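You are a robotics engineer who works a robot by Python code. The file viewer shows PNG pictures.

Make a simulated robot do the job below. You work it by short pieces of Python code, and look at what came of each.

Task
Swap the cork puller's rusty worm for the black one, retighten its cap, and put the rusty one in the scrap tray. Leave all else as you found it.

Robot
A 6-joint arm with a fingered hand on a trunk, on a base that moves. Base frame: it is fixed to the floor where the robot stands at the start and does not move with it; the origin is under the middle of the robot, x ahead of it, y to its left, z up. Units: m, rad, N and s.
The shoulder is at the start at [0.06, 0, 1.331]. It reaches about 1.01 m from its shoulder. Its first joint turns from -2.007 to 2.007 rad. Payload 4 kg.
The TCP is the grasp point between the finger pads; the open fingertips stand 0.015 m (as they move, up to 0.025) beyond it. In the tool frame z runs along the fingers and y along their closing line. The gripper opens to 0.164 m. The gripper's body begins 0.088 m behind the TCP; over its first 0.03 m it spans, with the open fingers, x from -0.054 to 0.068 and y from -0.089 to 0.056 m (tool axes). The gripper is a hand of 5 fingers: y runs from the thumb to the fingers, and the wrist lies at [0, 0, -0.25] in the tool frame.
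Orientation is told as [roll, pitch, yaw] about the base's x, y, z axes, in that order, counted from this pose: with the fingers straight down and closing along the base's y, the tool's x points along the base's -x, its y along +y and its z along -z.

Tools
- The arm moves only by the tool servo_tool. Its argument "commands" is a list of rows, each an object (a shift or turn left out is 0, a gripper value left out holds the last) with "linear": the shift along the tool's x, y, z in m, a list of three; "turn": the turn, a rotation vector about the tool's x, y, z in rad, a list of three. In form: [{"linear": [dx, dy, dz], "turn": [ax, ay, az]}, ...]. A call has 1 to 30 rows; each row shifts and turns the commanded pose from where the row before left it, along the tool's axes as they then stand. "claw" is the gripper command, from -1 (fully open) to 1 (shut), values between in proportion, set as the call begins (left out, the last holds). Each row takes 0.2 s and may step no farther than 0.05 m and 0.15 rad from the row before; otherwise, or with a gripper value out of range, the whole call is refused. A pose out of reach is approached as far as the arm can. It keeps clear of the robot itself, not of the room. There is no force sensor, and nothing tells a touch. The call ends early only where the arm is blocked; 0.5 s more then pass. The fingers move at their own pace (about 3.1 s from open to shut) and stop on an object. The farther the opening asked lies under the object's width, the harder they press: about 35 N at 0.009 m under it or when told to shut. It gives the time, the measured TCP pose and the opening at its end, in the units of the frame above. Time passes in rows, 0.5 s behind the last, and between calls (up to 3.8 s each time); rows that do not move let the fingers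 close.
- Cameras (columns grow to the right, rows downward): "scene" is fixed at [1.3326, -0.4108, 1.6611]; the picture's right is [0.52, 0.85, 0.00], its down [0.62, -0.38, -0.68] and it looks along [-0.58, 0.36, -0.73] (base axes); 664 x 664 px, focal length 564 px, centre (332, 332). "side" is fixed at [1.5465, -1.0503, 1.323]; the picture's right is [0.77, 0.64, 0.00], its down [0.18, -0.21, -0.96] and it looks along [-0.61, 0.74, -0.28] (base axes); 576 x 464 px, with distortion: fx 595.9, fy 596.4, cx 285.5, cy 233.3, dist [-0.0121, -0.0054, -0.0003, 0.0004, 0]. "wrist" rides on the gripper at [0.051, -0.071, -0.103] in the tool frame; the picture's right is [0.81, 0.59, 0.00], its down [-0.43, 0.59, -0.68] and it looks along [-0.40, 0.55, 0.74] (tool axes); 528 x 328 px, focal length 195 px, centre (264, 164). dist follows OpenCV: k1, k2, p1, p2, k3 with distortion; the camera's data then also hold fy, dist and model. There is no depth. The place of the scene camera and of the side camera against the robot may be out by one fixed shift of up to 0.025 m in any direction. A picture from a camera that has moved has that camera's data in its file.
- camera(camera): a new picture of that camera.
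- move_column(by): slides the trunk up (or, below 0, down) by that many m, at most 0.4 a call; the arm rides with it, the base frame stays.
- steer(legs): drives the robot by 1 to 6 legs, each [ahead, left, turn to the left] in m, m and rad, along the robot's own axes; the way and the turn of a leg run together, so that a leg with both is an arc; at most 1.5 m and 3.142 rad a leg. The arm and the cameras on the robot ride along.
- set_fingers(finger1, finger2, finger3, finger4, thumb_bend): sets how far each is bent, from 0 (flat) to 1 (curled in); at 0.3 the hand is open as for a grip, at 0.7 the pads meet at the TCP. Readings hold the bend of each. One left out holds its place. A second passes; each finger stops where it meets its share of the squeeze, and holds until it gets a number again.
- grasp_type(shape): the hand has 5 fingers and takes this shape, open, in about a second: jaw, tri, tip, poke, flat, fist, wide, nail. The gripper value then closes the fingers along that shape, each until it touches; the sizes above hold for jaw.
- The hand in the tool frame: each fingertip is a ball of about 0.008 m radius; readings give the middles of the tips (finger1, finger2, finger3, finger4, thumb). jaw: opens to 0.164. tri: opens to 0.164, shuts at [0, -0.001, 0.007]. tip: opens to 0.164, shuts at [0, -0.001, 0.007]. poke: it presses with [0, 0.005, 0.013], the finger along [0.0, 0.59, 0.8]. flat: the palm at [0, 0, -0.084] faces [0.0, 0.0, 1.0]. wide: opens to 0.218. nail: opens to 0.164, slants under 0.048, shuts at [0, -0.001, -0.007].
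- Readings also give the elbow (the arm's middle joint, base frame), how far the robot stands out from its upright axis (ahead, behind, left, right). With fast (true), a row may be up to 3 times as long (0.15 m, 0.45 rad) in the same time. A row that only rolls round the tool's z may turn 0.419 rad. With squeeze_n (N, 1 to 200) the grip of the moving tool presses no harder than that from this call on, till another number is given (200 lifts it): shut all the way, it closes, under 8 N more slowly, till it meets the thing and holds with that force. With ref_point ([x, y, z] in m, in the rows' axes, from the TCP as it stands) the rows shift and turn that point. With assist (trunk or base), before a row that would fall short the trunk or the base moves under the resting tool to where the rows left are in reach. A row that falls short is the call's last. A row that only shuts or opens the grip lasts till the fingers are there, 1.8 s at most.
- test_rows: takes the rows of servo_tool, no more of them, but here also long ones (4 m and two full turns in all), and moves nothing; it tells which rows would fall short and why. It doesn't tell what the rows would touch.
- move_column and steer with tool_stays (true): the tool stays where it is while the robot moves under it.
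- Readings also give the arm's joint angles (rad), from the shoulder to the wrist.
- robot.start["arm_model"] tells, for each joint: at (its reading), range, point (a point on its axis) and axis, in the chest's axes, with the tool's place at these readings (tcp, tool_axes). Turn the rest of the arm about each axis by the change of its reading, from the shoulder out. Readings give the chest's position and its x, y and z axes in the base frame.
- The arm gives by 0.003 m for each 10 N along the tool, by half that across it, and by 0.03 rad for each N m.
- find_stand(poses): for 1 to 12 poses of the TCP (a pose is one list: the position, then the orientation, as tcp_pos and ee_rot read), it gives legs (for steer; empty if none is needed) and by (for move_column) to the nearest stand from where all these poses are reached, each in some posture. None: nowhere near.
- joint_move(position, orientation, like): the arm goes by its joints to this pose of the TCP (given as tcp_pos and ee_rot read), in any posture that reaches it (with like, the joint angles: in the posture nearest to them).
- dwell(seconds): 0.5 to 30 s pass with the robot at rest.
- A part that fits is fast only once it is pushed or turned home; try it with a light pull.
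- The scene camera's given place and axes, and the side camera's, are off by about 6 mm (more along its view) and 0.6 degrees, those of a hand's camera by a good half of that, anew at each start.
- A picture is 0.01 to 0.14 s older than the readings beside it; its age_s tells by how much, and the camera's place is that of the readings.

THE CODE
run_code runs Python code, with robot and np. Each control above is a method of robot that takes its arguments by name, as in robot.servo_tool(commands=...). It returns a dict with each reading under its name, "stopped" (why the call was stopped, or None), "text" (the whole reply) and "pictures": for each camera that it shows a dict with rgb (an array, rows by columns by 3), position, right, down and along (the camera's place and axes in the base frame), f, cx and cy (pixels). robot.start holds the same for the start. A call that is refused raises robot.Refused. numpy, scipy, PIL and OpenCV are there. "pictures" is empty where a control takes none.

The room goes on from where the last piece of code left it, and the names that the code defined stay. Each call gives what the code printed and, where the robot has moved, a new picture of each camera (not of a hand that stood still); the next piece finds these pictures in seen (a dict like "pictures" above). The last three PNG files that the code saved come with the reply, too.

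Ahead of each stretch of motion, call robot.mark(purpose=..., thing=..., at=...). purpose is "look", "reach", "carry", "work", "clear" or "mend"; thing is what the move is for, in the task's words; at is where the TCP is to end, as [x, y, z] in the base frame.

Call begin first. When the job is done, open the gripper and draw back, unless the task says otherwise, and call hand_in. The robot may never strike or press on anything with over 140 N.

Request:
begin()

```text
The code runs in /workdir/runs/start0.
time: 0.0
tcp_pos: [0.3234, -0.3652, 1.1068]
ee_rot: [0.0, 0.0, 0.001]
gripper_width: 0.164
shape: jaw
bend: [0.3, 0.3, 0.3, 0.3, 0.3]
fingertips: [[0.0844, -0.0282, 0.0069], [0.0531, 0.0733, 0.0069], [-0.0532, 0.0742, 0.0073], [-0.0855, -0.0282, 0.0075], [0.0, -0.0902, 0.007]]
joint angles: [0.948, 0.368, 0.0, 2.093, 0.0, 0.682, -2.519]
elbow: [0.1562, -0.1323, 1.6468]
trunk travel left (down, up): [-0.859, 0.131]
robot x, y, heading: [0.0013, 0.0012, -0.003]
stands out: [0.419, 0.332, 0.308, 0.464]
chest position: [0.0013, -0.0015, 1.3312]
chest axes: [[1.0, 0.0, -0.0006], [0.0, 1.0, 0.0005], [0.0006, -0.0005, 1.0]]
at 0 s; pictures: scene, wrist, side
```

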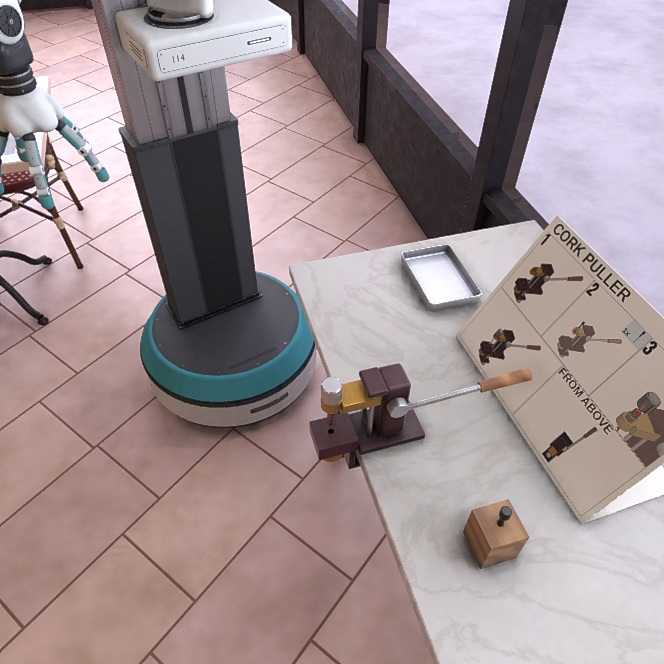

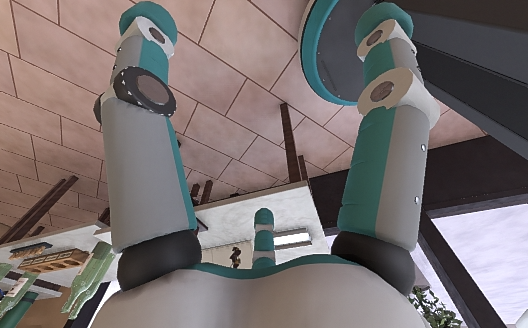

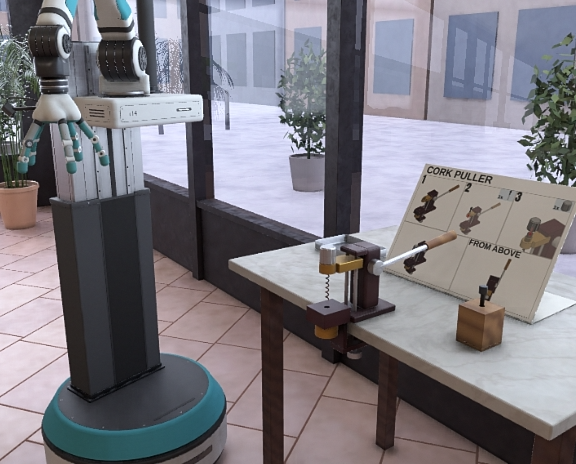

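```python
from PIL import Image
import cv2
P=robot.start['pictures']
for k,v in P.items():
    print(k,{a:b for a,b in v.items() if a!='rgb'})
print({k:v for k,v in robot.start.items() if k not in('pictures',)})
def crop(img,box,s,name):
    im=Image.fromarray(img).crop(box)
    im=im.resize((int(im.width*s),int(im.height*s)),Image.LANCZOS)
    im.save(name)
crop(P['scene']['rgb'],(450,200,664,530),4,'a.png')
crop(P['scene']['rgb'],(290,330,550,590),4,'b.png')
crop(P['side']['rgb'],(280,150,576,380),4,'c.png')
```

```text
scene {'position': array([ 1.3326, -0.4108,  1.6611]), 'right': array([0.5206, 0.8538, 0.    ]), 'down': array([ 0.6232, -0.38  , -0.6835]), 'along': array([-0.5836,  0.3559, -0.7299]), 'f': 564.0, 'cx': 332.0, 'cy': 332.0, 'age_s': 0.094}
wrist {'position': array([ 0.2706, -0.4362,  1.209 ]), 'right': array([-0.8085,  0.5885,  0.0013]), 'down': array([0.4336, 0.5942, 0.6775]), 'along': array([ 0.3979,  0.5483, -0.7355]), 'f': 194.8, 'cx': 264.0, 'cy': 164.0, 'age_s': 0.022}
side {'position': array([ 1.5465, -1.0503,  1.323 ]), 'right': array([0.7683, 0.6401, 0.    ]), 'down': array([ 0.1776, -0.2131, -0.9607]), 'along': array([-0.615 ,  0.7381, -0.2774]), 'f': 595.9, 'cx': 285.5, 'cy': 233.3, 'fy': 596.4, 'dist': array([-0.0121, -0.0054, -0.0003,  0.0004,  0.    ]), 'model': 'radial', 'age_s': 0.042}
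{'stopped': None, 'text': 'time: 0.0\ntcp_pos: [0.3234, -0.3652, 1.1068]\nee_rot: [0.0, 0.0, 0.001]\ngripper_width: 0.164\nshape: jaw\nbend: [0.3, 0.3, 0.3, 0.3, 0.3]\nfingertips: [[0.0844, -0.0282, 0.0069], [0.0531, 0.0733, 0.0069], [-0.0532, 0.0742, 0.0073], [-0.0855, -0.0282, 0.0075], [0.0, -0.0902, 0.007]]\njoint angles: [0.948, 0.368, 0.0, 2.093, 0.0, 0.682, -2.519]\nelbow: [0.1562, -0.1323, 1.6468]\ntrunk travel left (down, up): [-0.859, 0.131]\nrobot x, y, heading: [0.0013, 0.0012, -0.003]\nstands out: [0.419, 0.332, 0.308, 0.464]\nchest position: [0.0013, -0.0015, 1.3312]\nchest axes: [[1.0, 0.0, -0.0006], [0.0, 1.0, 0.0005], [0.0006, -0.0005, 1.0]]', 'time': 0.0, 'tcp_pos': [0.3234, -0.3652, 1.1068], 'ee_rot': [0.0, 0.0, 0.001], 'gripper_width': 0.164, 'shape': 'jaw', 'bend': [0.3, 0.3, 0.3, 0.3, 0.3], 'fingertips': [[0.0844, -0.0282, 0.0069], [0.0531, 0.0733, 0.0069], [-0.0532, 0.0742, 0.0073], [-0.0855, -0.0282, 0.0075], [0.0, -0.0902, 0.007]], 'joint angles': [0.948, 0.368, 0.0, 2.093, 0.0, 0.682, -2.519], 'elbow': [0.1562, -0.1323, 1.6468], 'trunk travel left (down, up)': [-0.859, 0.131], 'robot x, y, heading': [0.0013, 0.0012, -0.003], 'stands out': [0.419, 0.332, 0.308, 0.464], 'chest position': [0.0013, -0.0015, 1.3312], 'chest axes': [[1.0, 0.0, -0.0006], [0.0, 1.0, 0.0005], [0.0006, -0.0005, 1.0]], 'arm_model': {'at': [0.94806, 0.36757, 0.0, 2.09178, -0.00017, 0.68207, -2.51868], 'range': [[-1.95477, 1.95477], [-0.31416, 2.70526], [0.0, 0.0], [0.03491, 2.56563], [-2.86234, 2.86234], [-1.41372, 1.41372], [-3.00197, 3.00197]], 'point': [[0.0592, 0.0006, -0.0996], [0.0592, 0.0006, 0.0004], [0.0813, -0.0302, 0.0992], [0.1541, -0.1317, 0.3157], [0.2194, -0.2226, 0.2399], [0.3206, -0.3634, 0.0267], [0.3206, -0.3635, -0.0433]], 'axis': [[0.0006, -0.0005, -1.0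], [0.8123, 0.5832, 0.0002], [0.0, 0.0, 0.0], [0.8123, 0.5832, 0.0002], [0.3682, -0.5125, -0.7758], [0.8122, 0.5833, 0.0001], [0.0006, -0.0005, -1.0]], 'slides': [False, False, False, False, False, False, False], 'tcp': [0.3207, -0.3636, -0.2233], 'tool_axes': [[-1.0, 0.0, -0.0006], [0.0, 1.0, -0.0005], [0.0006, -0.0005, -1.0]]}}
at 0 s; pictures: a.png, b.png, c.png
```

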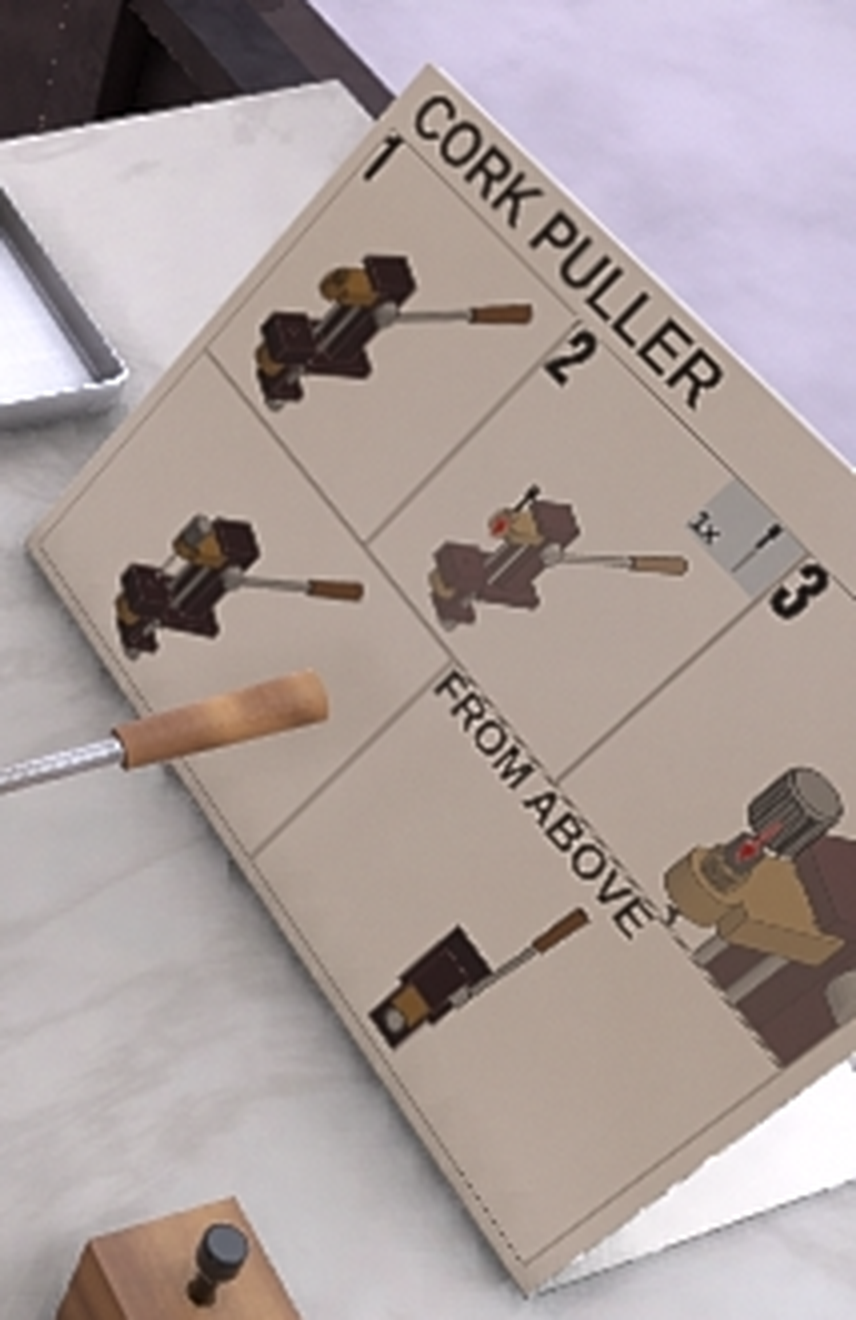

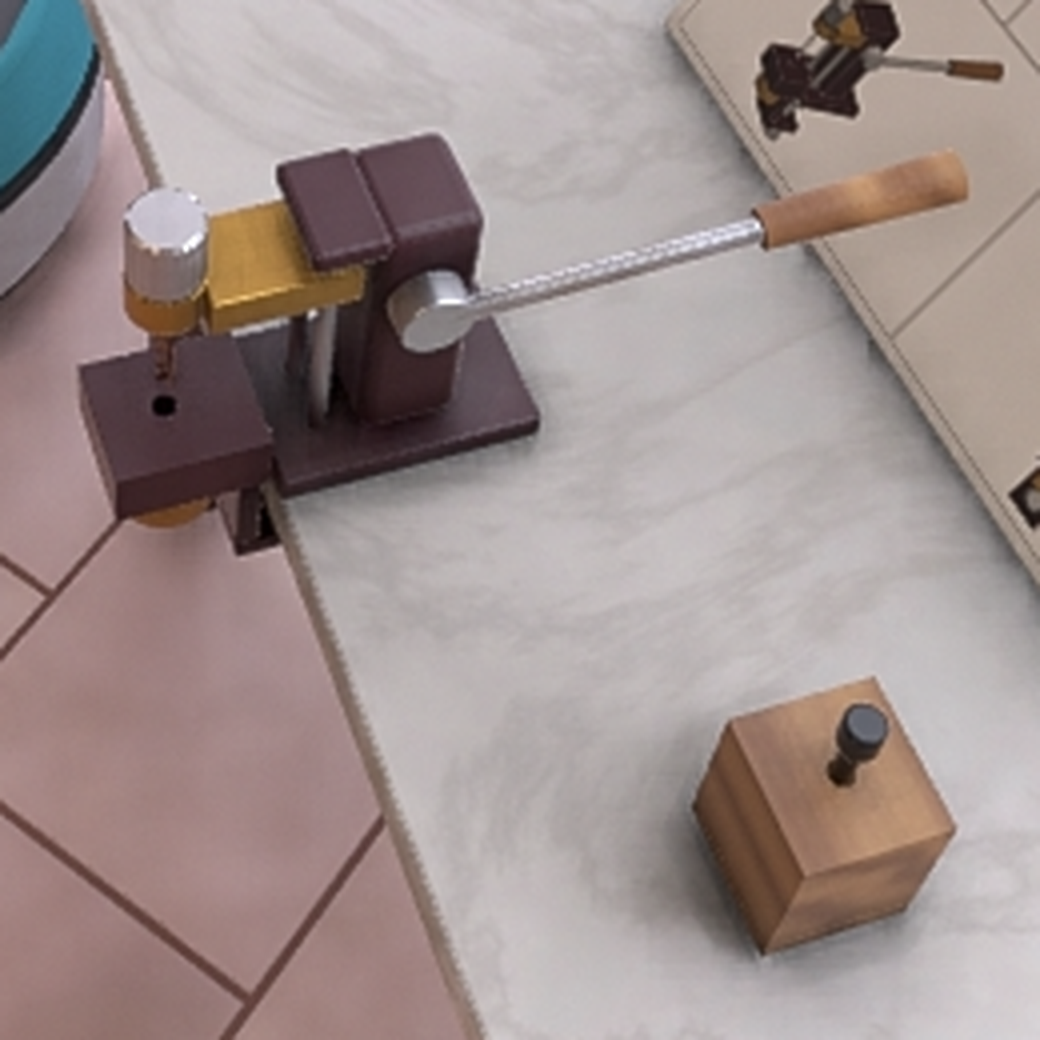

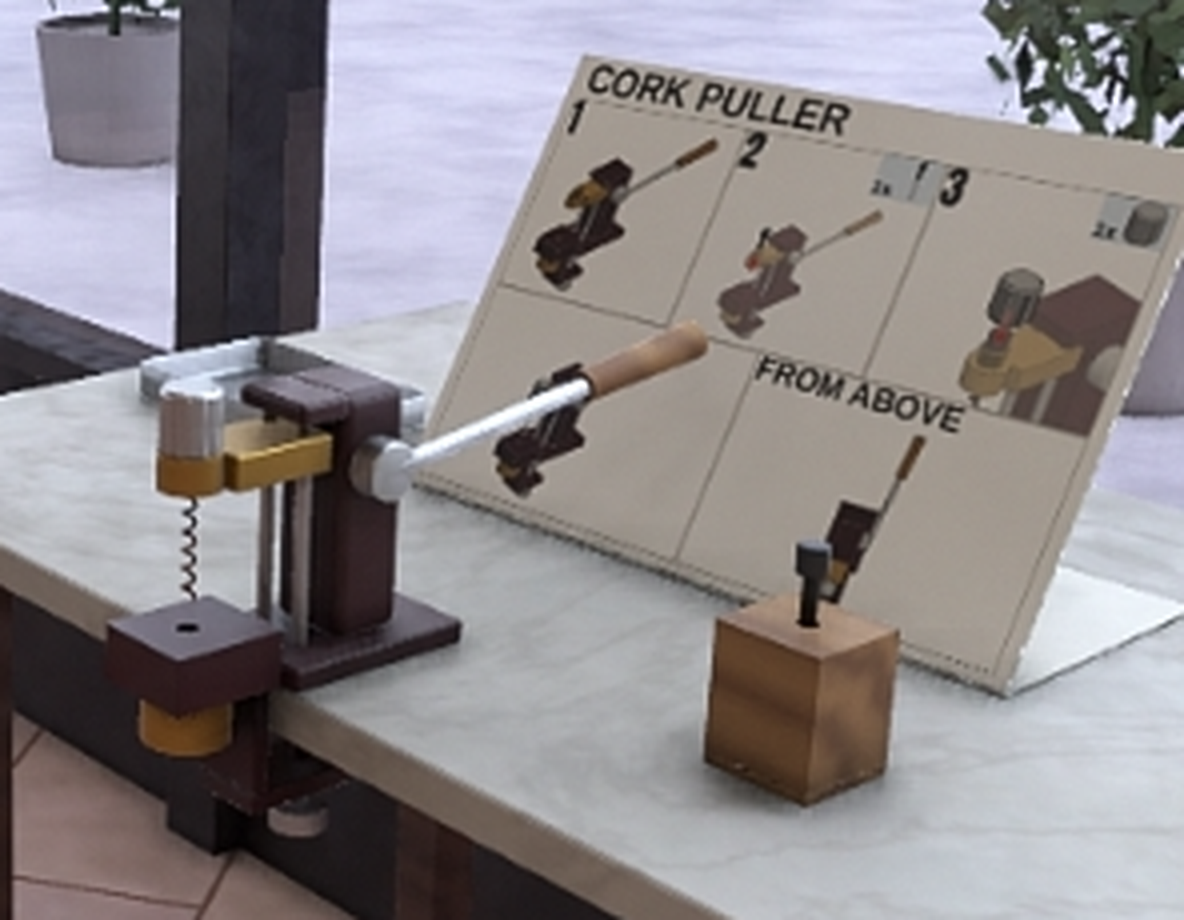

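```python
def avg(cam,n=8):
    ims=[]
    for i in range(n):
        r=robot.camera(camera=cam)
        p=r['pictures'][cam]
        ims.append(p['rgb'].astype(float))
    q=dict(p); q['rgb']=np.clip(np.mean(ims,0),0,255).astype(np.uint8)
    return q
S=avg('scene'); D=avg('side')
def cropg(img,box,s,name,step=10):
    from PIL import ImageDraw
    im=Image.fromarray(img).crop(box)
    im=im.resize((int(im.width*s),int(im.height*s)),Image.BICUBIC)
    d=ImageDraw.Draw(im)
    for x in range((box[0]//step+1)*step,box[2],step):
        X=(x-box[0]+0.5)*s
        d.line([(X,0),(X,8)],fill=(255,0,0)); d.text((X+2,8),str(x),fill=(255,0,0))
    for y in range((box[1]//step+1)*step,box[3],step):
        Y=(y-box[1]+0.5)*s
        d.line([(0,Y),(8,Y)],fill=(255,0,0)); d.text((10,Y-4),str(y),fill=(255,0,0))
    im.save(name)
cropg(S['rgb'],(300,355,430,475),9,'a.png')
cropg(D['rgb'],(295,230,405,365),9,'b.png')
cropg(S['rgb'],(600,380,664,470),12,'c.png')
```

```text
at 0 s; pictures: a.png, b.png, c.png
```

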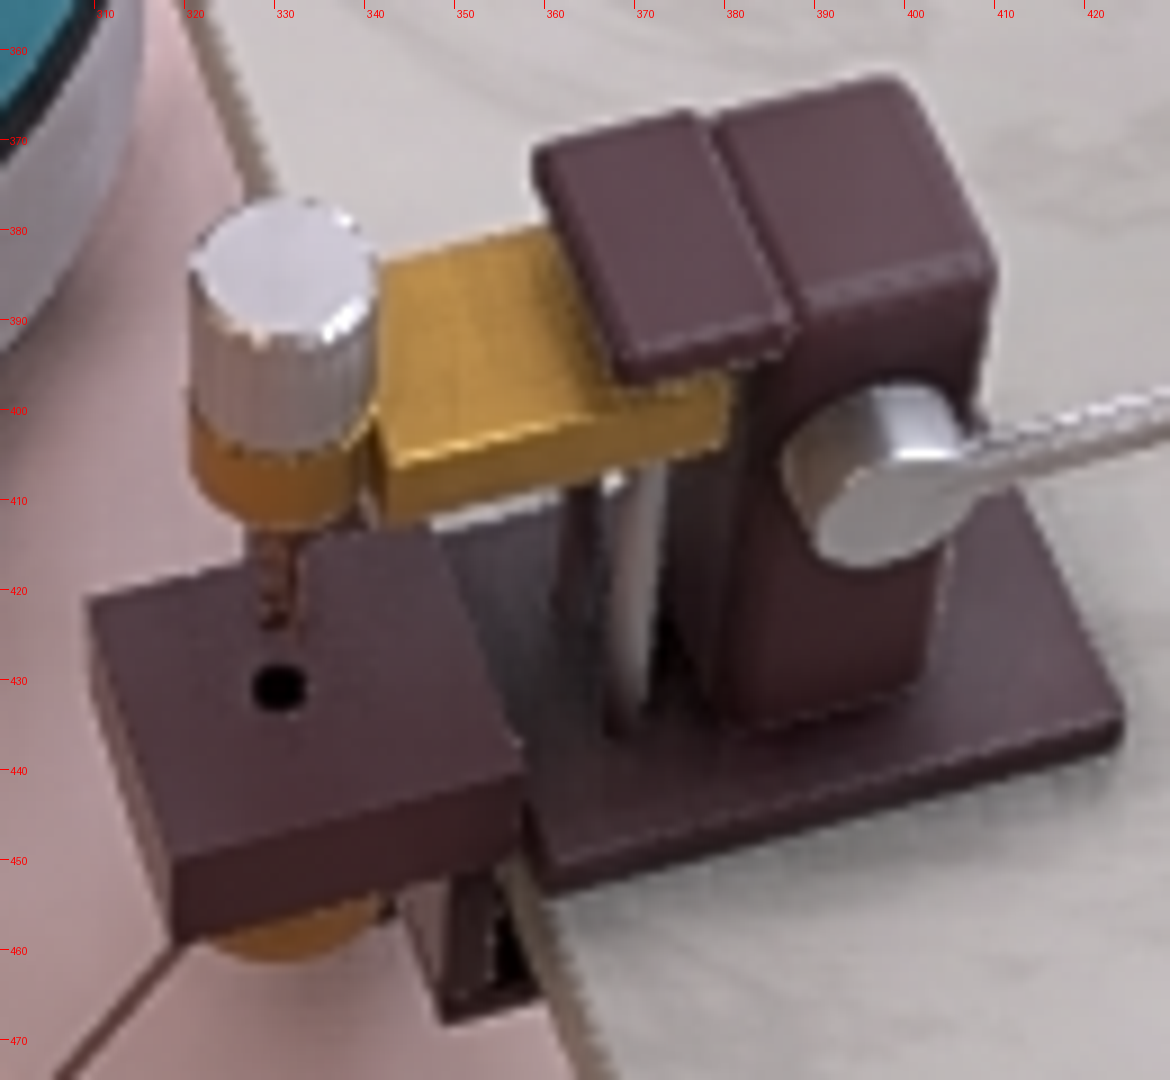

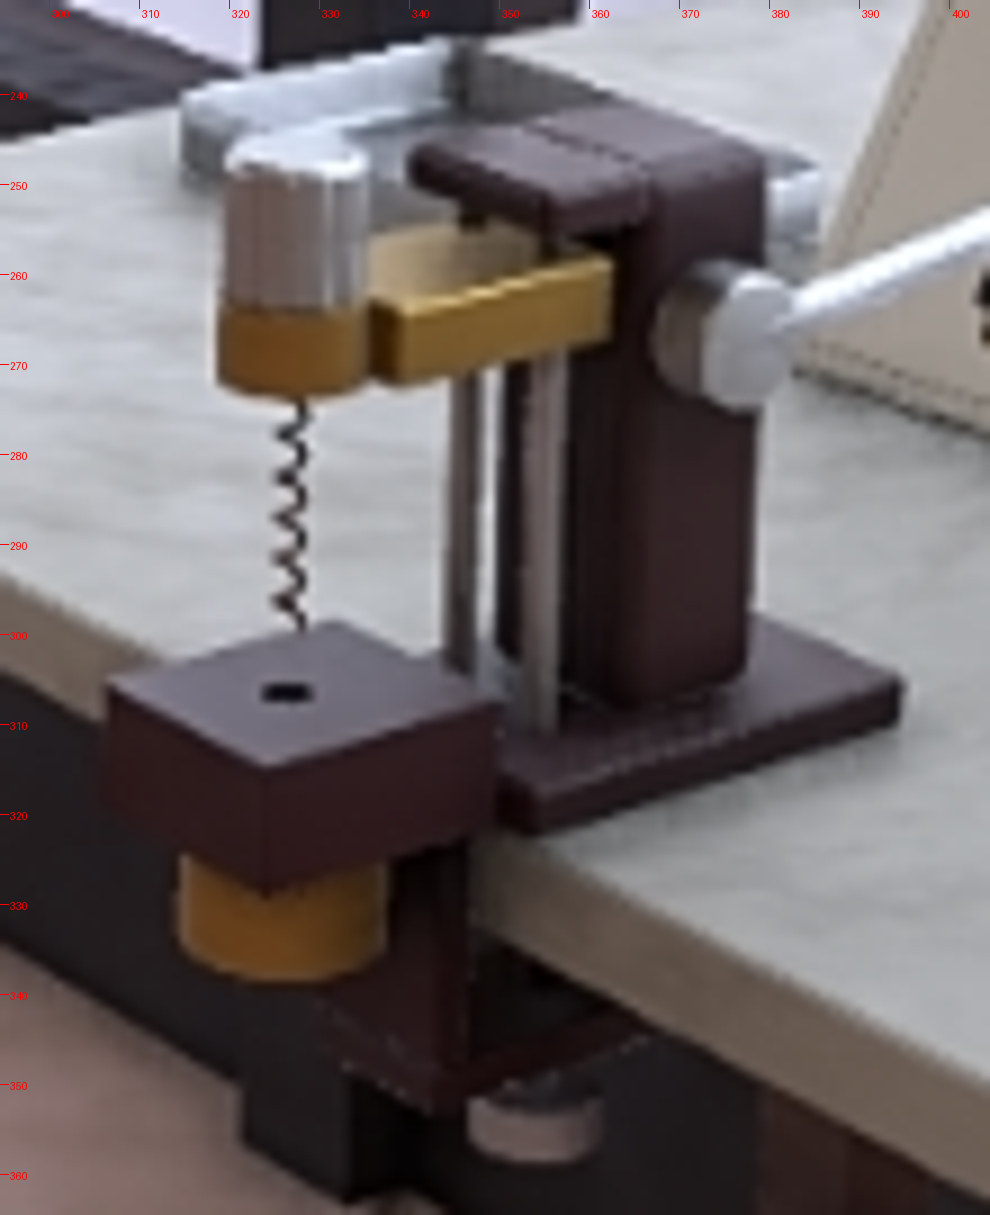

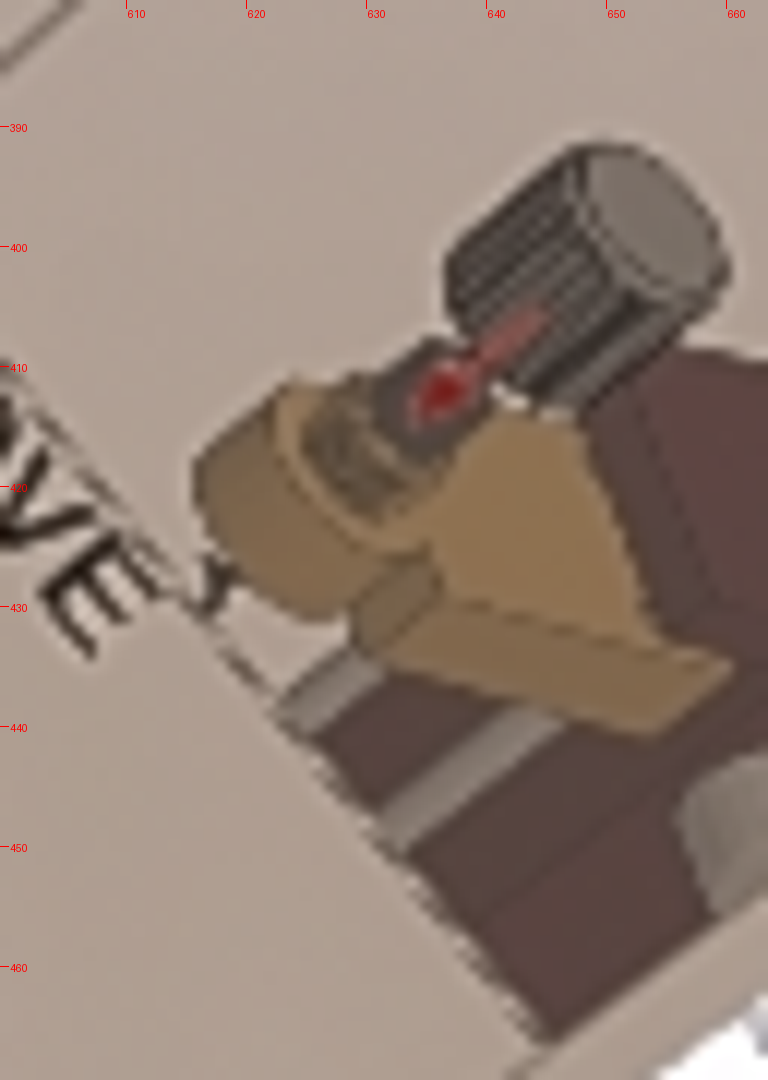

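```python
from scipy.spatial.transform import Rotation as Rot
from scipy.optimize import least_squares
np.set_printoptions(precision=4,suppress=True)
def proj(c,X):
    X=np.asarray(X,float); d=X-c['position']
    x=d@c['right']/(d@c['along']); y=d@c['down']/(d@c['along'])
    if 'dist' in c:
        k1,k2,p1,p2,k3=c['dist']; r2=x*x+y*y; g=1+k1*r2+k2*r2*r2+k3*r2**3
        x,y=x*g+2*p1*x*y+p2*(r2+2*x*x), y*g+p1*(r2+2*y*y)+2*p2*x*y
    return np.stack([c['cx']+c['f']*x,c['cy']+c.get('fy',c['f'])*y],-1)
def ray(c,uv):
    x=(uv[0]-c['cx'])/c['f']; y=(uv[1]-c['cy'])/c.get('fy',c['f'])
    if 'dist' in c:
        p=cv2.undistortPoints(np.array([[[x,y]]],float),np.eye(3),np.array(c['dist']))[0,0]; x,y=p
    d=c['along']+x*c['right']+y*c['down']; return d/np.linalg.norm(d)
def tri(*obs):
    A=np.zeros((3,3)); b=np.zeros(3)
    for c,uv in obs:
        d=ray(c,uv); M=np.eye(3)-np.outer(d,d); A+=M; b+=M@c['position']
    X=np.linalg.solve(A,b)
    return X,[proj(c,X)-np.array(uv) for c,uv in obs]
def onz(c,uv,z):
    d=ray(c,uv); return c['position']+d*(z-c['position'][2])/d[2]
R0=np.diag([-1.,1,-1])
def Rtool(rpy): return Rot.from_euler('xyz',rpy).as_matrix()@R0
F={'captop':((331,384.3),(327.5,246.5)),'hole':((330.5,430.8),(326.4,306.4)),
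'blk_a':((309,421),(306,306)),'blk_b':((318.7,450),(324.3,314.7)),'blk_c':((358,439.5),(350,307.3)),
'base_c':((424.5,433.5),(394.7,305)),'hub':((398,411),(377.5,267.7)),
'wormtop':((506,510.8),(483.3,286.3)),'whole':((500.7,523.5),(482,305.7)),
'woodc':((491.3,549),(484.5,314.6)),'woodcb':((481.2,568),(481.4,350.8)),'woodr':((529,537),(504.5,307.3)),'woodl':((472.3,510),(458.5,304.3)),
'signtl':((557,216),(426,163.5)),'signbr':((582,523.5),(531.5,323.5)),'tablec':((289.5,265.5),(228.5,260))}
for k,(a,b) in F.items():
    print(k,*tri((S,a),(D,b)))
st=robot.start
tips=np.array(st['tcp_pos'])+np.array(st['fingertips'])@Rtool(st['ee_rot']).T
print(tips,proj(S,tips),proj(D,tips))
cropg(S['rgb'],(0,90,130,230),8,'a.png')
cropg(D['rgb'],(0,90,130,200),8,'b.png')
im1=S['rgb']; cropg(S['rgb'],(455,490,540,575),7,'c1.png');cropg(D['rgb'],(440,272,525,357),7,'c2.png')
def hcat(names,out):
    ims=[Image.open(n) for n in names]; W=sum(i.width for i in ims); H=max(i.height for i in ims)
    o=Image.new('RGB',(W,H)); x=0
    for i in ims: o.paste(i,(x,0)); x+=i.width
    import os
    for n in names: os.remove(n)
    o.save(out)
hcat(['c1.png','c2.png'],'c.png')
```

```text
captop [ 0.8818 -0.1315  0.9718] [array([3.4536, 2.4928]), array([-3.0424, -1.3273])]
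hole [ 0.8821 -0.1324  0.8438] [array([3.3616, 2.4491]), array([-3.2196, -1.3299])]
blk_a [ 0.8449 -0.1529  0.8416] [array([3.4767, 2.5435]), array([-3.3314, -1.4806])]
blk_b [ 0.9036 -0.1686  0.8437] [array([3.3162, 2.4321]), array([-3.2048, -1.3216])]
blk_c [ 0.9193 -0.1011  0.8414] [array([3.2582, 2.3554]), array([-3.114 , -1.1732])]
base_c [0.9586 0.013  0.8197] [array([3.363 , 2.3406]), array([-3.1584, -0.9833])]
hub [ 0.9477 -0.0469  0.9187] [array([3.4294, 2.4054]), array([-3.0869, -1.056 ])]
wormtop [ 1.161  -0.0194  0.9211] [array([3.1253, 2.1259]), array([-2.6895, -0.4544])]
whole [ 1.162  -0.0189  0.8823] [array([2.9742, 2.057 ]), array([-2.634, -0.466])]
woodc [ 1.1823 -0.0559  0.8824] [array([2.7404, 1.9552]), array([-2.4579, -0.43  ])]
woodcb [ 1.1823 -0.055   0.8097] [array([2.997 , 2.2174]), array([-2.8373, -0.5521])]
woodr [1.1973 0.0016 0.8817] [array([2.9612, 2.0217]), array([-2.5693, -0.3753])]
woodl [ 1.125  -0.0401  0.8822] [array([2.7792, 1.9376]), array([-2.505 , -0.5242])]
signtl [0.8328 0.3695 1.068 ] [array([3.4909, 2.0188]), array([-2.6392, -0.7371])]
signbr [1.2128 0.1273 0.8088] [array([3.4554, 2.2152]), array([-2.9604, -0.3625])]
tablec [0.4274 0.035  0.8048] [array([3.5152, 2.7576]), array([-3.2506, -1.956 ])]
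[[ 0.239  -0.3935  1.0999]
 [ 0.2702 -0.292   1.0999]
 [ 0.3765 -0.2909  1.0995]
 [ 0.4089 -0.3933  1.0993]
 [ 0.3235 -0.4554  1.0998]] [[ 35.2664 169.052 ]
 [ 94.3864 161.7071]
 [111.3178 188.2747]
 [ 56.9271 214.9379]
 [  8.6477 200.9879]] [[ 28.6218 163.7767]
 [ 76.1767 159.669 ]
 [102.4985 164.5532]
 [ 69.2159 172.5787]
 [ 20.6258 171.796 ]]
at 0 s; pictures: a.png, b.png, c.png
```

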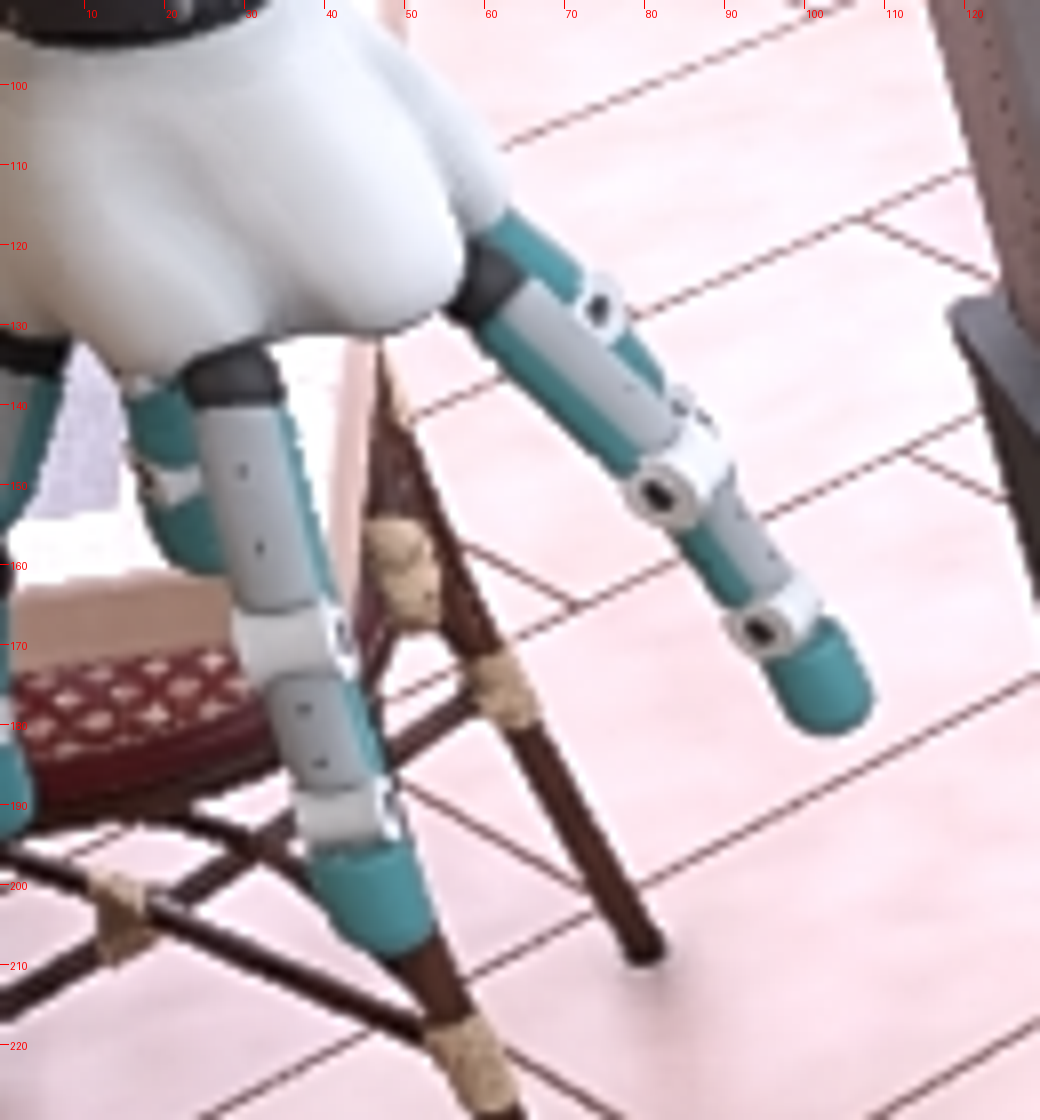

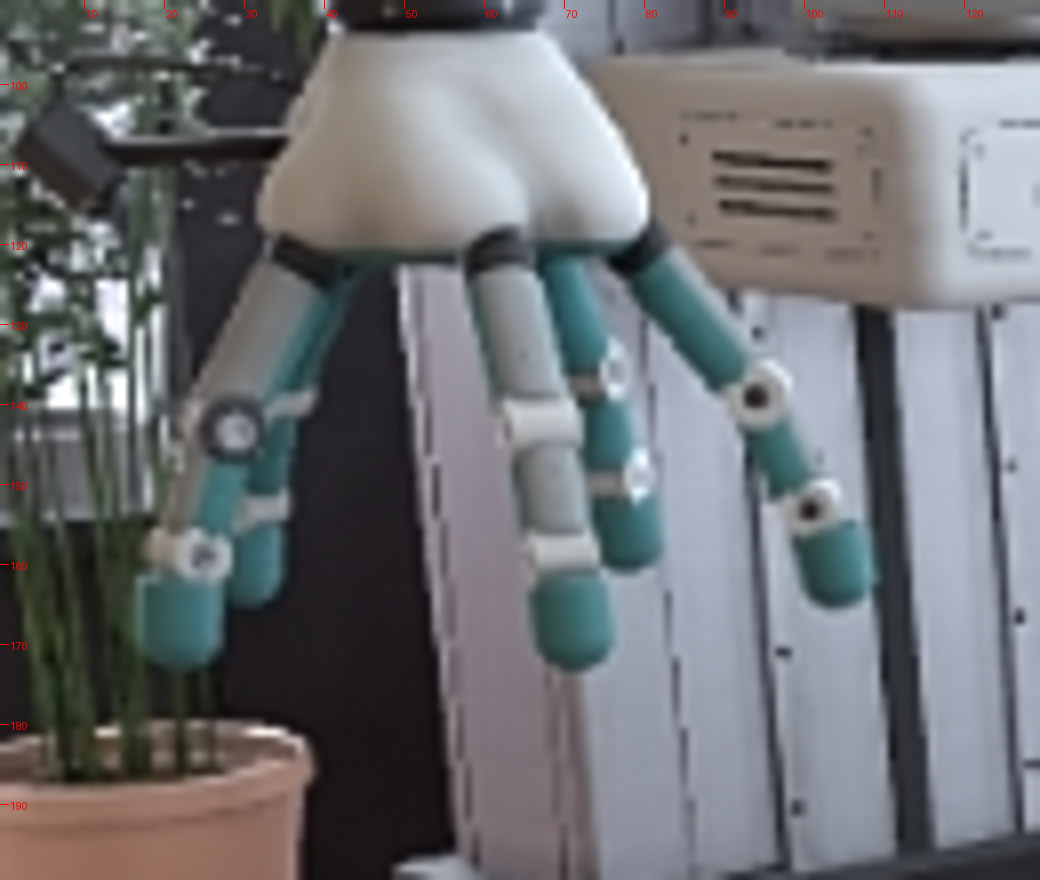

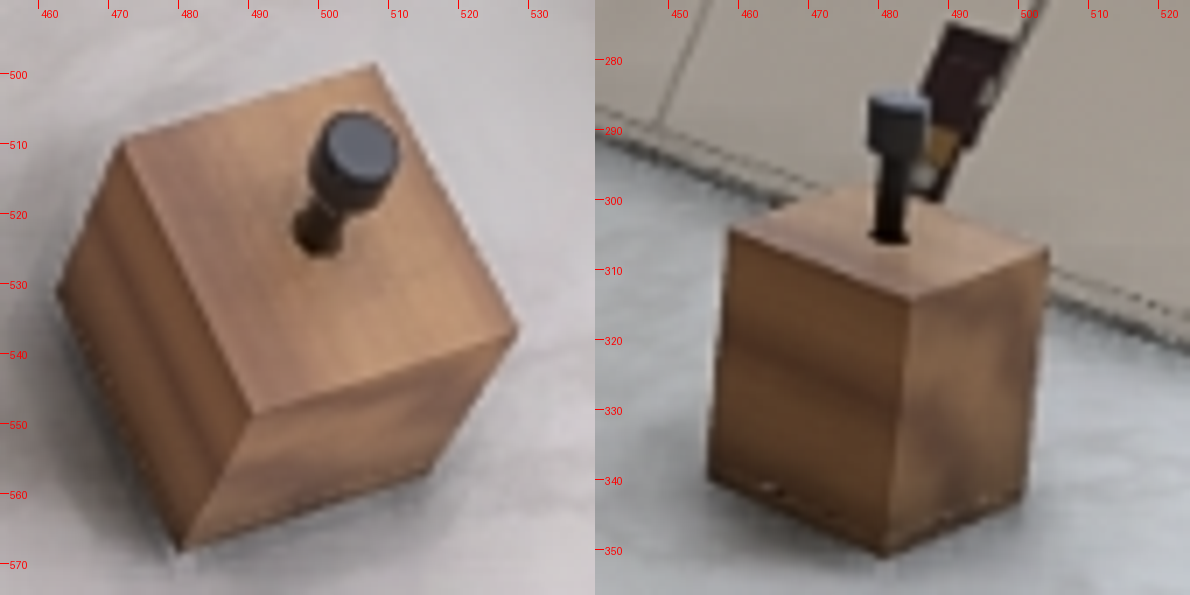

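```python
W0=avg('wrist')
def adj(c,p):
    q=dict(c); R=Rot.from_rotvec(p[3:6]).as_matrix()
    q['position']=c['position']+p[:3]
    for k in('right','down','along'): q[k]=R@c[k]
    return q
CP=[] # (cam, X, uv, sigma)
for i,uv in [(2,(102.3,175.5)),(3,(46.8,203))]: CP.append(('S',tips[i],uv,0.7))
for i,uv in enumerate([(30.3,160.5),(77.5,156.3),(103.6,160.3),(71,168),(22,167.7)]): CP.append(('D',tips[i],uv,0.7))
def fit():
    def cams(p): return adj(S,np.r_[p[0:3]+p[12:15],p[3:6]]),adj(D,np.r_[p[6:9]+p[12:15],p[9:12]])
    def res(p):
        s,d=cams(p); r=[]
        for c,X,uv,sg in CP: r+=list((proj(s if c=='S' else d,X)-uv)/sg)
        Z={}
        for k,(a,b) in F.items():
            X,e=tri((s,a),(d,b)); r+=list(np.r_[e[0],e[1]]/0.4); Z[k]=X
        r+=[(Z['tablec'][2]-Z['woodcb'][2])/0.002,(Z['signbr'][2]-Z['woodcb'][2])/0.002]
        r+=list((Z['captop']-Z['hole'])[:2]/0.001)
        r+=list(p[0:3]/0.005)+list(p[6:9]/0.005)+list(p[3:6]/0.007)+list(p[9:12]/0.007)+list(p[12:15]/0.014)
        return np.array(r)
    o=least_squares(res,np.zeros(15)); return (*cams(o.x),o)
S1,D1,o=fit(); print(o.x,o.cost)
for k,(a,b) in F.items(): print(k,*tri((S1,a),(D1,b)))
print('handle',tri((S1,(530,374)),(D1,(455,235))))
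for uv in [(402,253),(445,243),(482,296),(435,308)]: print('tray',onz(S1,uv,0.84))
for uv in [(289.5,265.5),(440,663),(535,221),(457,336),(582,523)]: print('tab',onz(S1,uv,0.82))
for uv in [(43,321),(80,267),(48,260)]: print('floor',onz(S1,uv,0.0))
cropg(S['rgb'],(385,225,500,325),9,'a.png')
cropg(W0['rgb'],(190,170,340,290),7,'b.png')
```

```text
[-0.0008  0.0024 -0.0031  0.0001 -0.0026 -0.0053  0.0008 -0.0024  0.0004
  0.0019  0.0094  0.0014  0.0003  0.     -0.0213] 7.484233746777696
captop [ 0.8849 -0.1329  0.957 ] [array([ 0.0471, -0.0182]), array([-0.0441, -0.0157])]
hole [ 0.8845 -0.1335  0.8294] [array([0.1091, 0.0246]), array([-0.1021, -0.0427])]
blk_a [ 0.8473 -0.1536  0.8271] [array([0.1724, 0.0707]), array([-0.163 , -0.0712])]
blk_b [ 0.9054 -0.1691  0.8289] [array([0.0754, 0.0004]), array([-0.0705, -0.0312])]
blk_c [ 0.9217 -0.1026  0.8272] [array([ 0.058 , -0.0128]), array([-0.0524, -0.0217])]
base_c [0.9616 0.0095 0.8066] [array([0.2116, 0.091 ]), array([-0.1922, -0.058 ])]
hub [ 0.9508 -0.0497  0.9047] [array([0.2114, 0.0932]), array([-0.1872, -0.0598])]
wormtop [ 1.1624 -0.0228  0.9065] [array([0.0875, 0.0018]), array([-0.0676, -0.011 ])]
whole [ 1.1633 -0.0222  0.8678] [array([-0.0698, -0.1064]), array([0.0698, 0.009 ])]
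woodc [ 1.1832 -0.0585  0.8674] [array([-0.2681, -0.2509]), array([0.248 , 0.0361])]
woodcb [ 1.1829 -0.0573  0.7949] [array([-0.0159, -0.0724]), array([0.0278, 0.0005])]
woodr [ 1.1984 -0.0019  0.8672] [array([-0.0917, -0.1214]), array([0.0886, 0.0097])]
woodl [ 1.1265 -0.0429  0.8677] [array([-0.2739, -0.2479]), array([0.2516, 0.0451])]
signtl [0.8434 0.3542 1.0574] [array([0.0775, 0.011 ]), array([-0.0675, -0.0095])]
signbr [1.2141 0.1216 0.7956] [array([0.2582, 0.1066]), array([-0.2079, -0.0224])]
tablec [0.4346 0.0322 0.7933] [array([-0.0276, -0.0674]), array([0.0203, 0.0143])]
handle (array([1.0234, 0.1508, 0.9426]), [array([0.7066, 0.3716]), array([-0.5682, -0.1054])])
tray [0.5779 0.2413 0.84  ]
tray [0.6002 0.3456 0.84  ]
tray [0.776  0.2984 0.84  ]
tray [0.753  0.1939 0.84  ]
tab [0.4632 0.0183 0.82  ]
tab [ 1.2501 -0.1939  0.82  ]
tab [0.6295 0.6056 0.82  ]
tab [0.8228 0.1964 0.82  ]
tab [1.2166 0.1067 0.82  ]
floor [-0.6282 -0.5667  0.    ]
floor [-0.8875 -0.3508  0.    ]
floor [-1.0115 -0.4605  0.    ]
at 0 s; pictures: a.png, b.png
```

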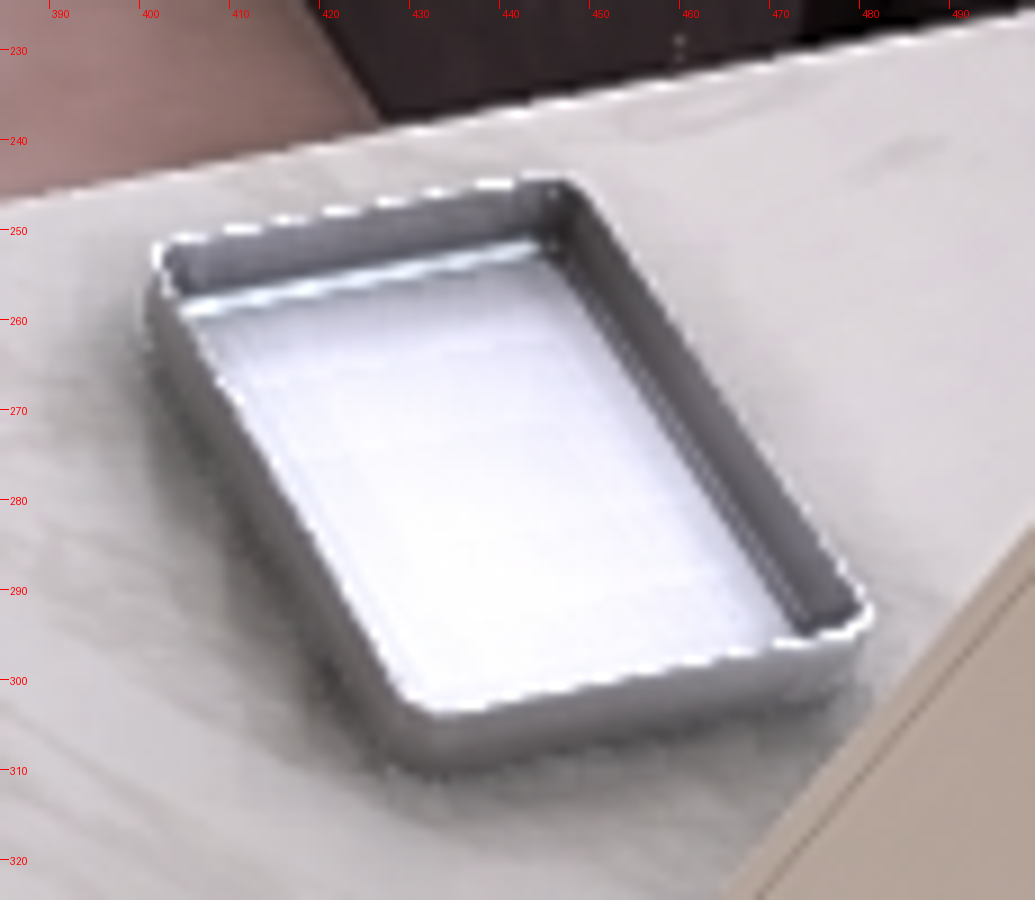

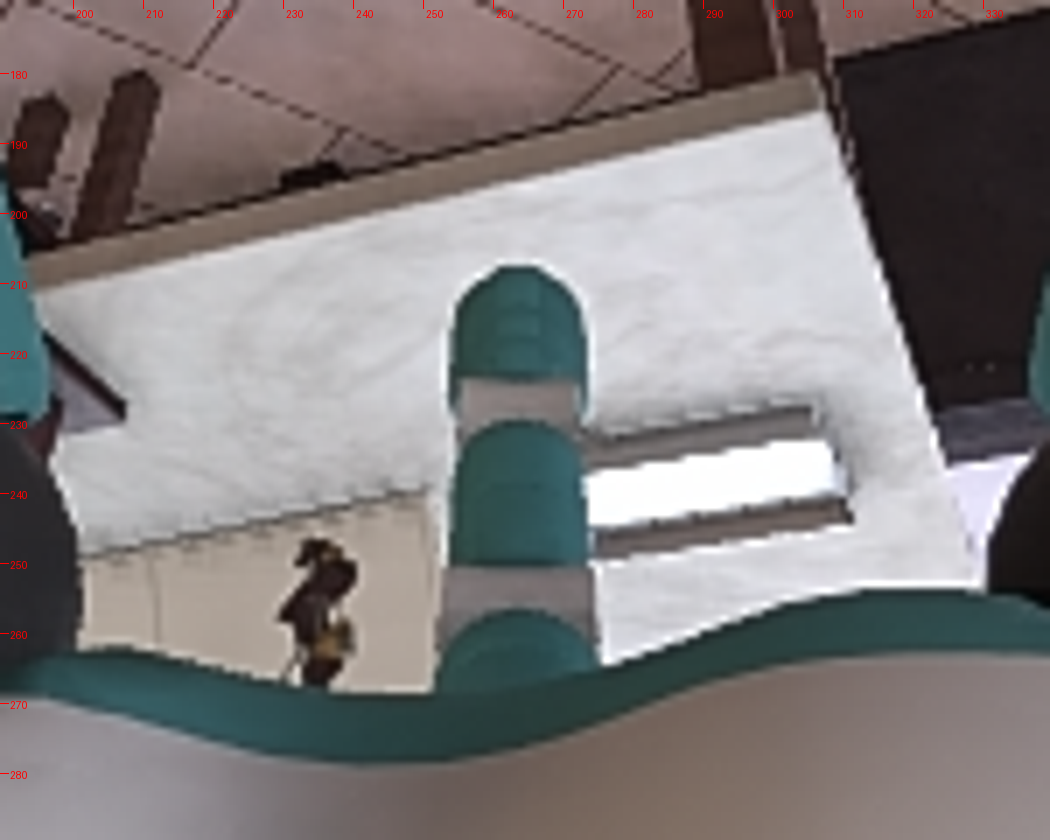

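```python
th=1.05
V=np.array([[np.sin(th)/th,-(1-np.cos(th))/th],[(1-np.cos(th))/th,np.sin(th)/th]])
leg=np.linalg.solve(V,[0.62,-0.45]); print(leg)
robot.mark(purpose='reach',thing="cork puller's cap",at=[0.885,-0.133,0.951])
r=robot.steer(legs=[[float(leg[0]),float(leg[1]),th]])
print(r['text']); print(r.keys())
```

```text
[ 0.3257 -0.7334]
time: 4.3
tcp_pos: [1.0952, -0.3334, 1.1073]
ee_rot: [0.0, 0.001, 1.066]
gripper_width: 0.164
shape: jaw
bend: [0.3, 0.3, 0.3, 0.3, 0.3]
fingertips: [[0.0844, -0.0282, 0.0069], [0.0531, 0.0733, 0.0069], [-0.0532, 0.0742, 0.0073], [-0.0855, -0.0282, 0.0075], [0.0, -0.0902, 0.007]]
joint angles: [0.948, 0.367, 0.0, 2.093, 0.0, 0.684, -2.519]
elbow: [0.8114, -0.3687, 1.647]
trunk travel left (down, up): [-0.859, 0.131]
robot x, y, heading: [0.6237, -0.4432, 1.063]
stands out: [0.418, 0.349, 0.308, 0.463]
chest position: [0.6212, -0.4407, 1.3305]
chest axes: [[0.484, 0.8751, -0.0003], [-0.8751, 0.484, -0.0001], [0.0, 0.0003, 1.0]]
cut short: leg 1
dict_keys(['stopped', 'text', 'time', 'tcp_pos', 'ee_rot', 'gripper_width', 'shape', 'bend', 'fingertips', 'joint angles', 'elbow', 'trunk travel left (down, up)', 'robot x, y, heading', 'stands out', 'chest position', 'chest axes', 'cut short', 'pictures'])
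at 4 s; pictures: scene, wrist, side
```

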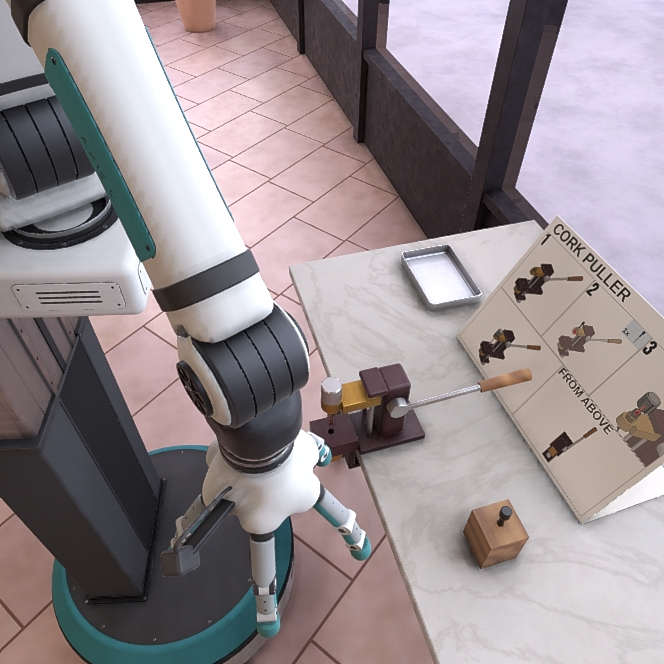

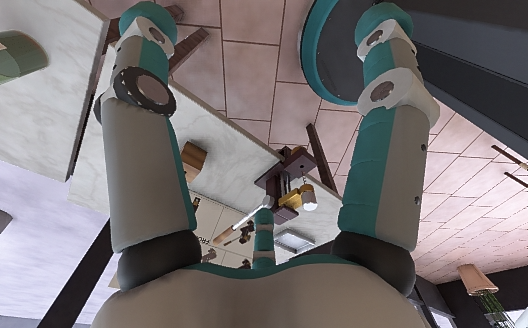

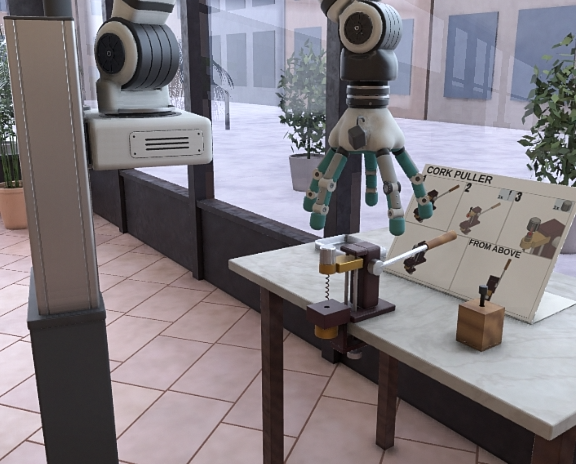

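```python
cur=r
def wtips(r): return np.array(r['tcp_pos'])+np.array(r['fingertips'])@Rtool(r['ee_rot']).T
t1=wtips(cur); print(t1); print(proj(S1,t1)); print(proj(D1,t1))
Sa=avg('scene',4); Da=avg('side',4); Wa=avg('wrist',6)
from PIL import ImageDraw
def cropm(img,box,s,name,pts=(),rad=None,step=10):
    cropg(img,box,s,name,step); im=Image.open(name); d=ImageDraw.Draw(im)
    for i,p in enumerate(pts):
        X=(p[0]-box[0]+0.5)*s; Y=(p[1]-box[1]+0.5)*s
        d.line([(X-4,Y),(X+4,Y)],fill=(255,255,0)); d.line([(X,Y-4),(X,Y+4)],fill=(255,255,0))
        if rad is not None:
            q=rad[i]*s; d.ellipse([X-q,Y-q,X+q,Y+q],outline=(255,255,0))
    im.save(name)
def prad(c,X,r=0.008): return c['f']*r/((np.atleast_2d(X)-c['position'])@c['along'])
cropm(Sa['rgb'],(230,430,390,650),5,'a.png',proj(S1,t1),prad(S1,t1))
cropm(Da['rgb'],(300,170,445,245),8,'b.png',proj(D1,t1),prad(D1,t1))
cropm(Wa['rgb'],(235,135,335,235),10,'c.png',proj(Wa,[[0.8849,-0.1329,0.957],[0.8845,-0.1335,0.8294],[0.9054,-0.1691,0.8289]]))
```

```text
[[ 1.0791 -0.4209  1.1005]
 [ 1.0054 -0.3444  1.1005]
 [ 1.056  -0.251   1.0999]
 [ 1.1612 -0.2722  1.0997]
 [ 1.1741 -0.377   1.1003]]
[[179.6072 556.5666]
 [221.9211 460.333 ]
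 [321.0085 455.7179]
 [358.399  548.4391]
 [266.9469 622.8176]]
[[319.8071 219.7527]
 [311.0604 202.6015]
 [371.9838 197.1116]
 [425.9786 209.1714]
 [397.7845 224.5944]]
at 4 s; pictures: a.png, b.png, c.png
```

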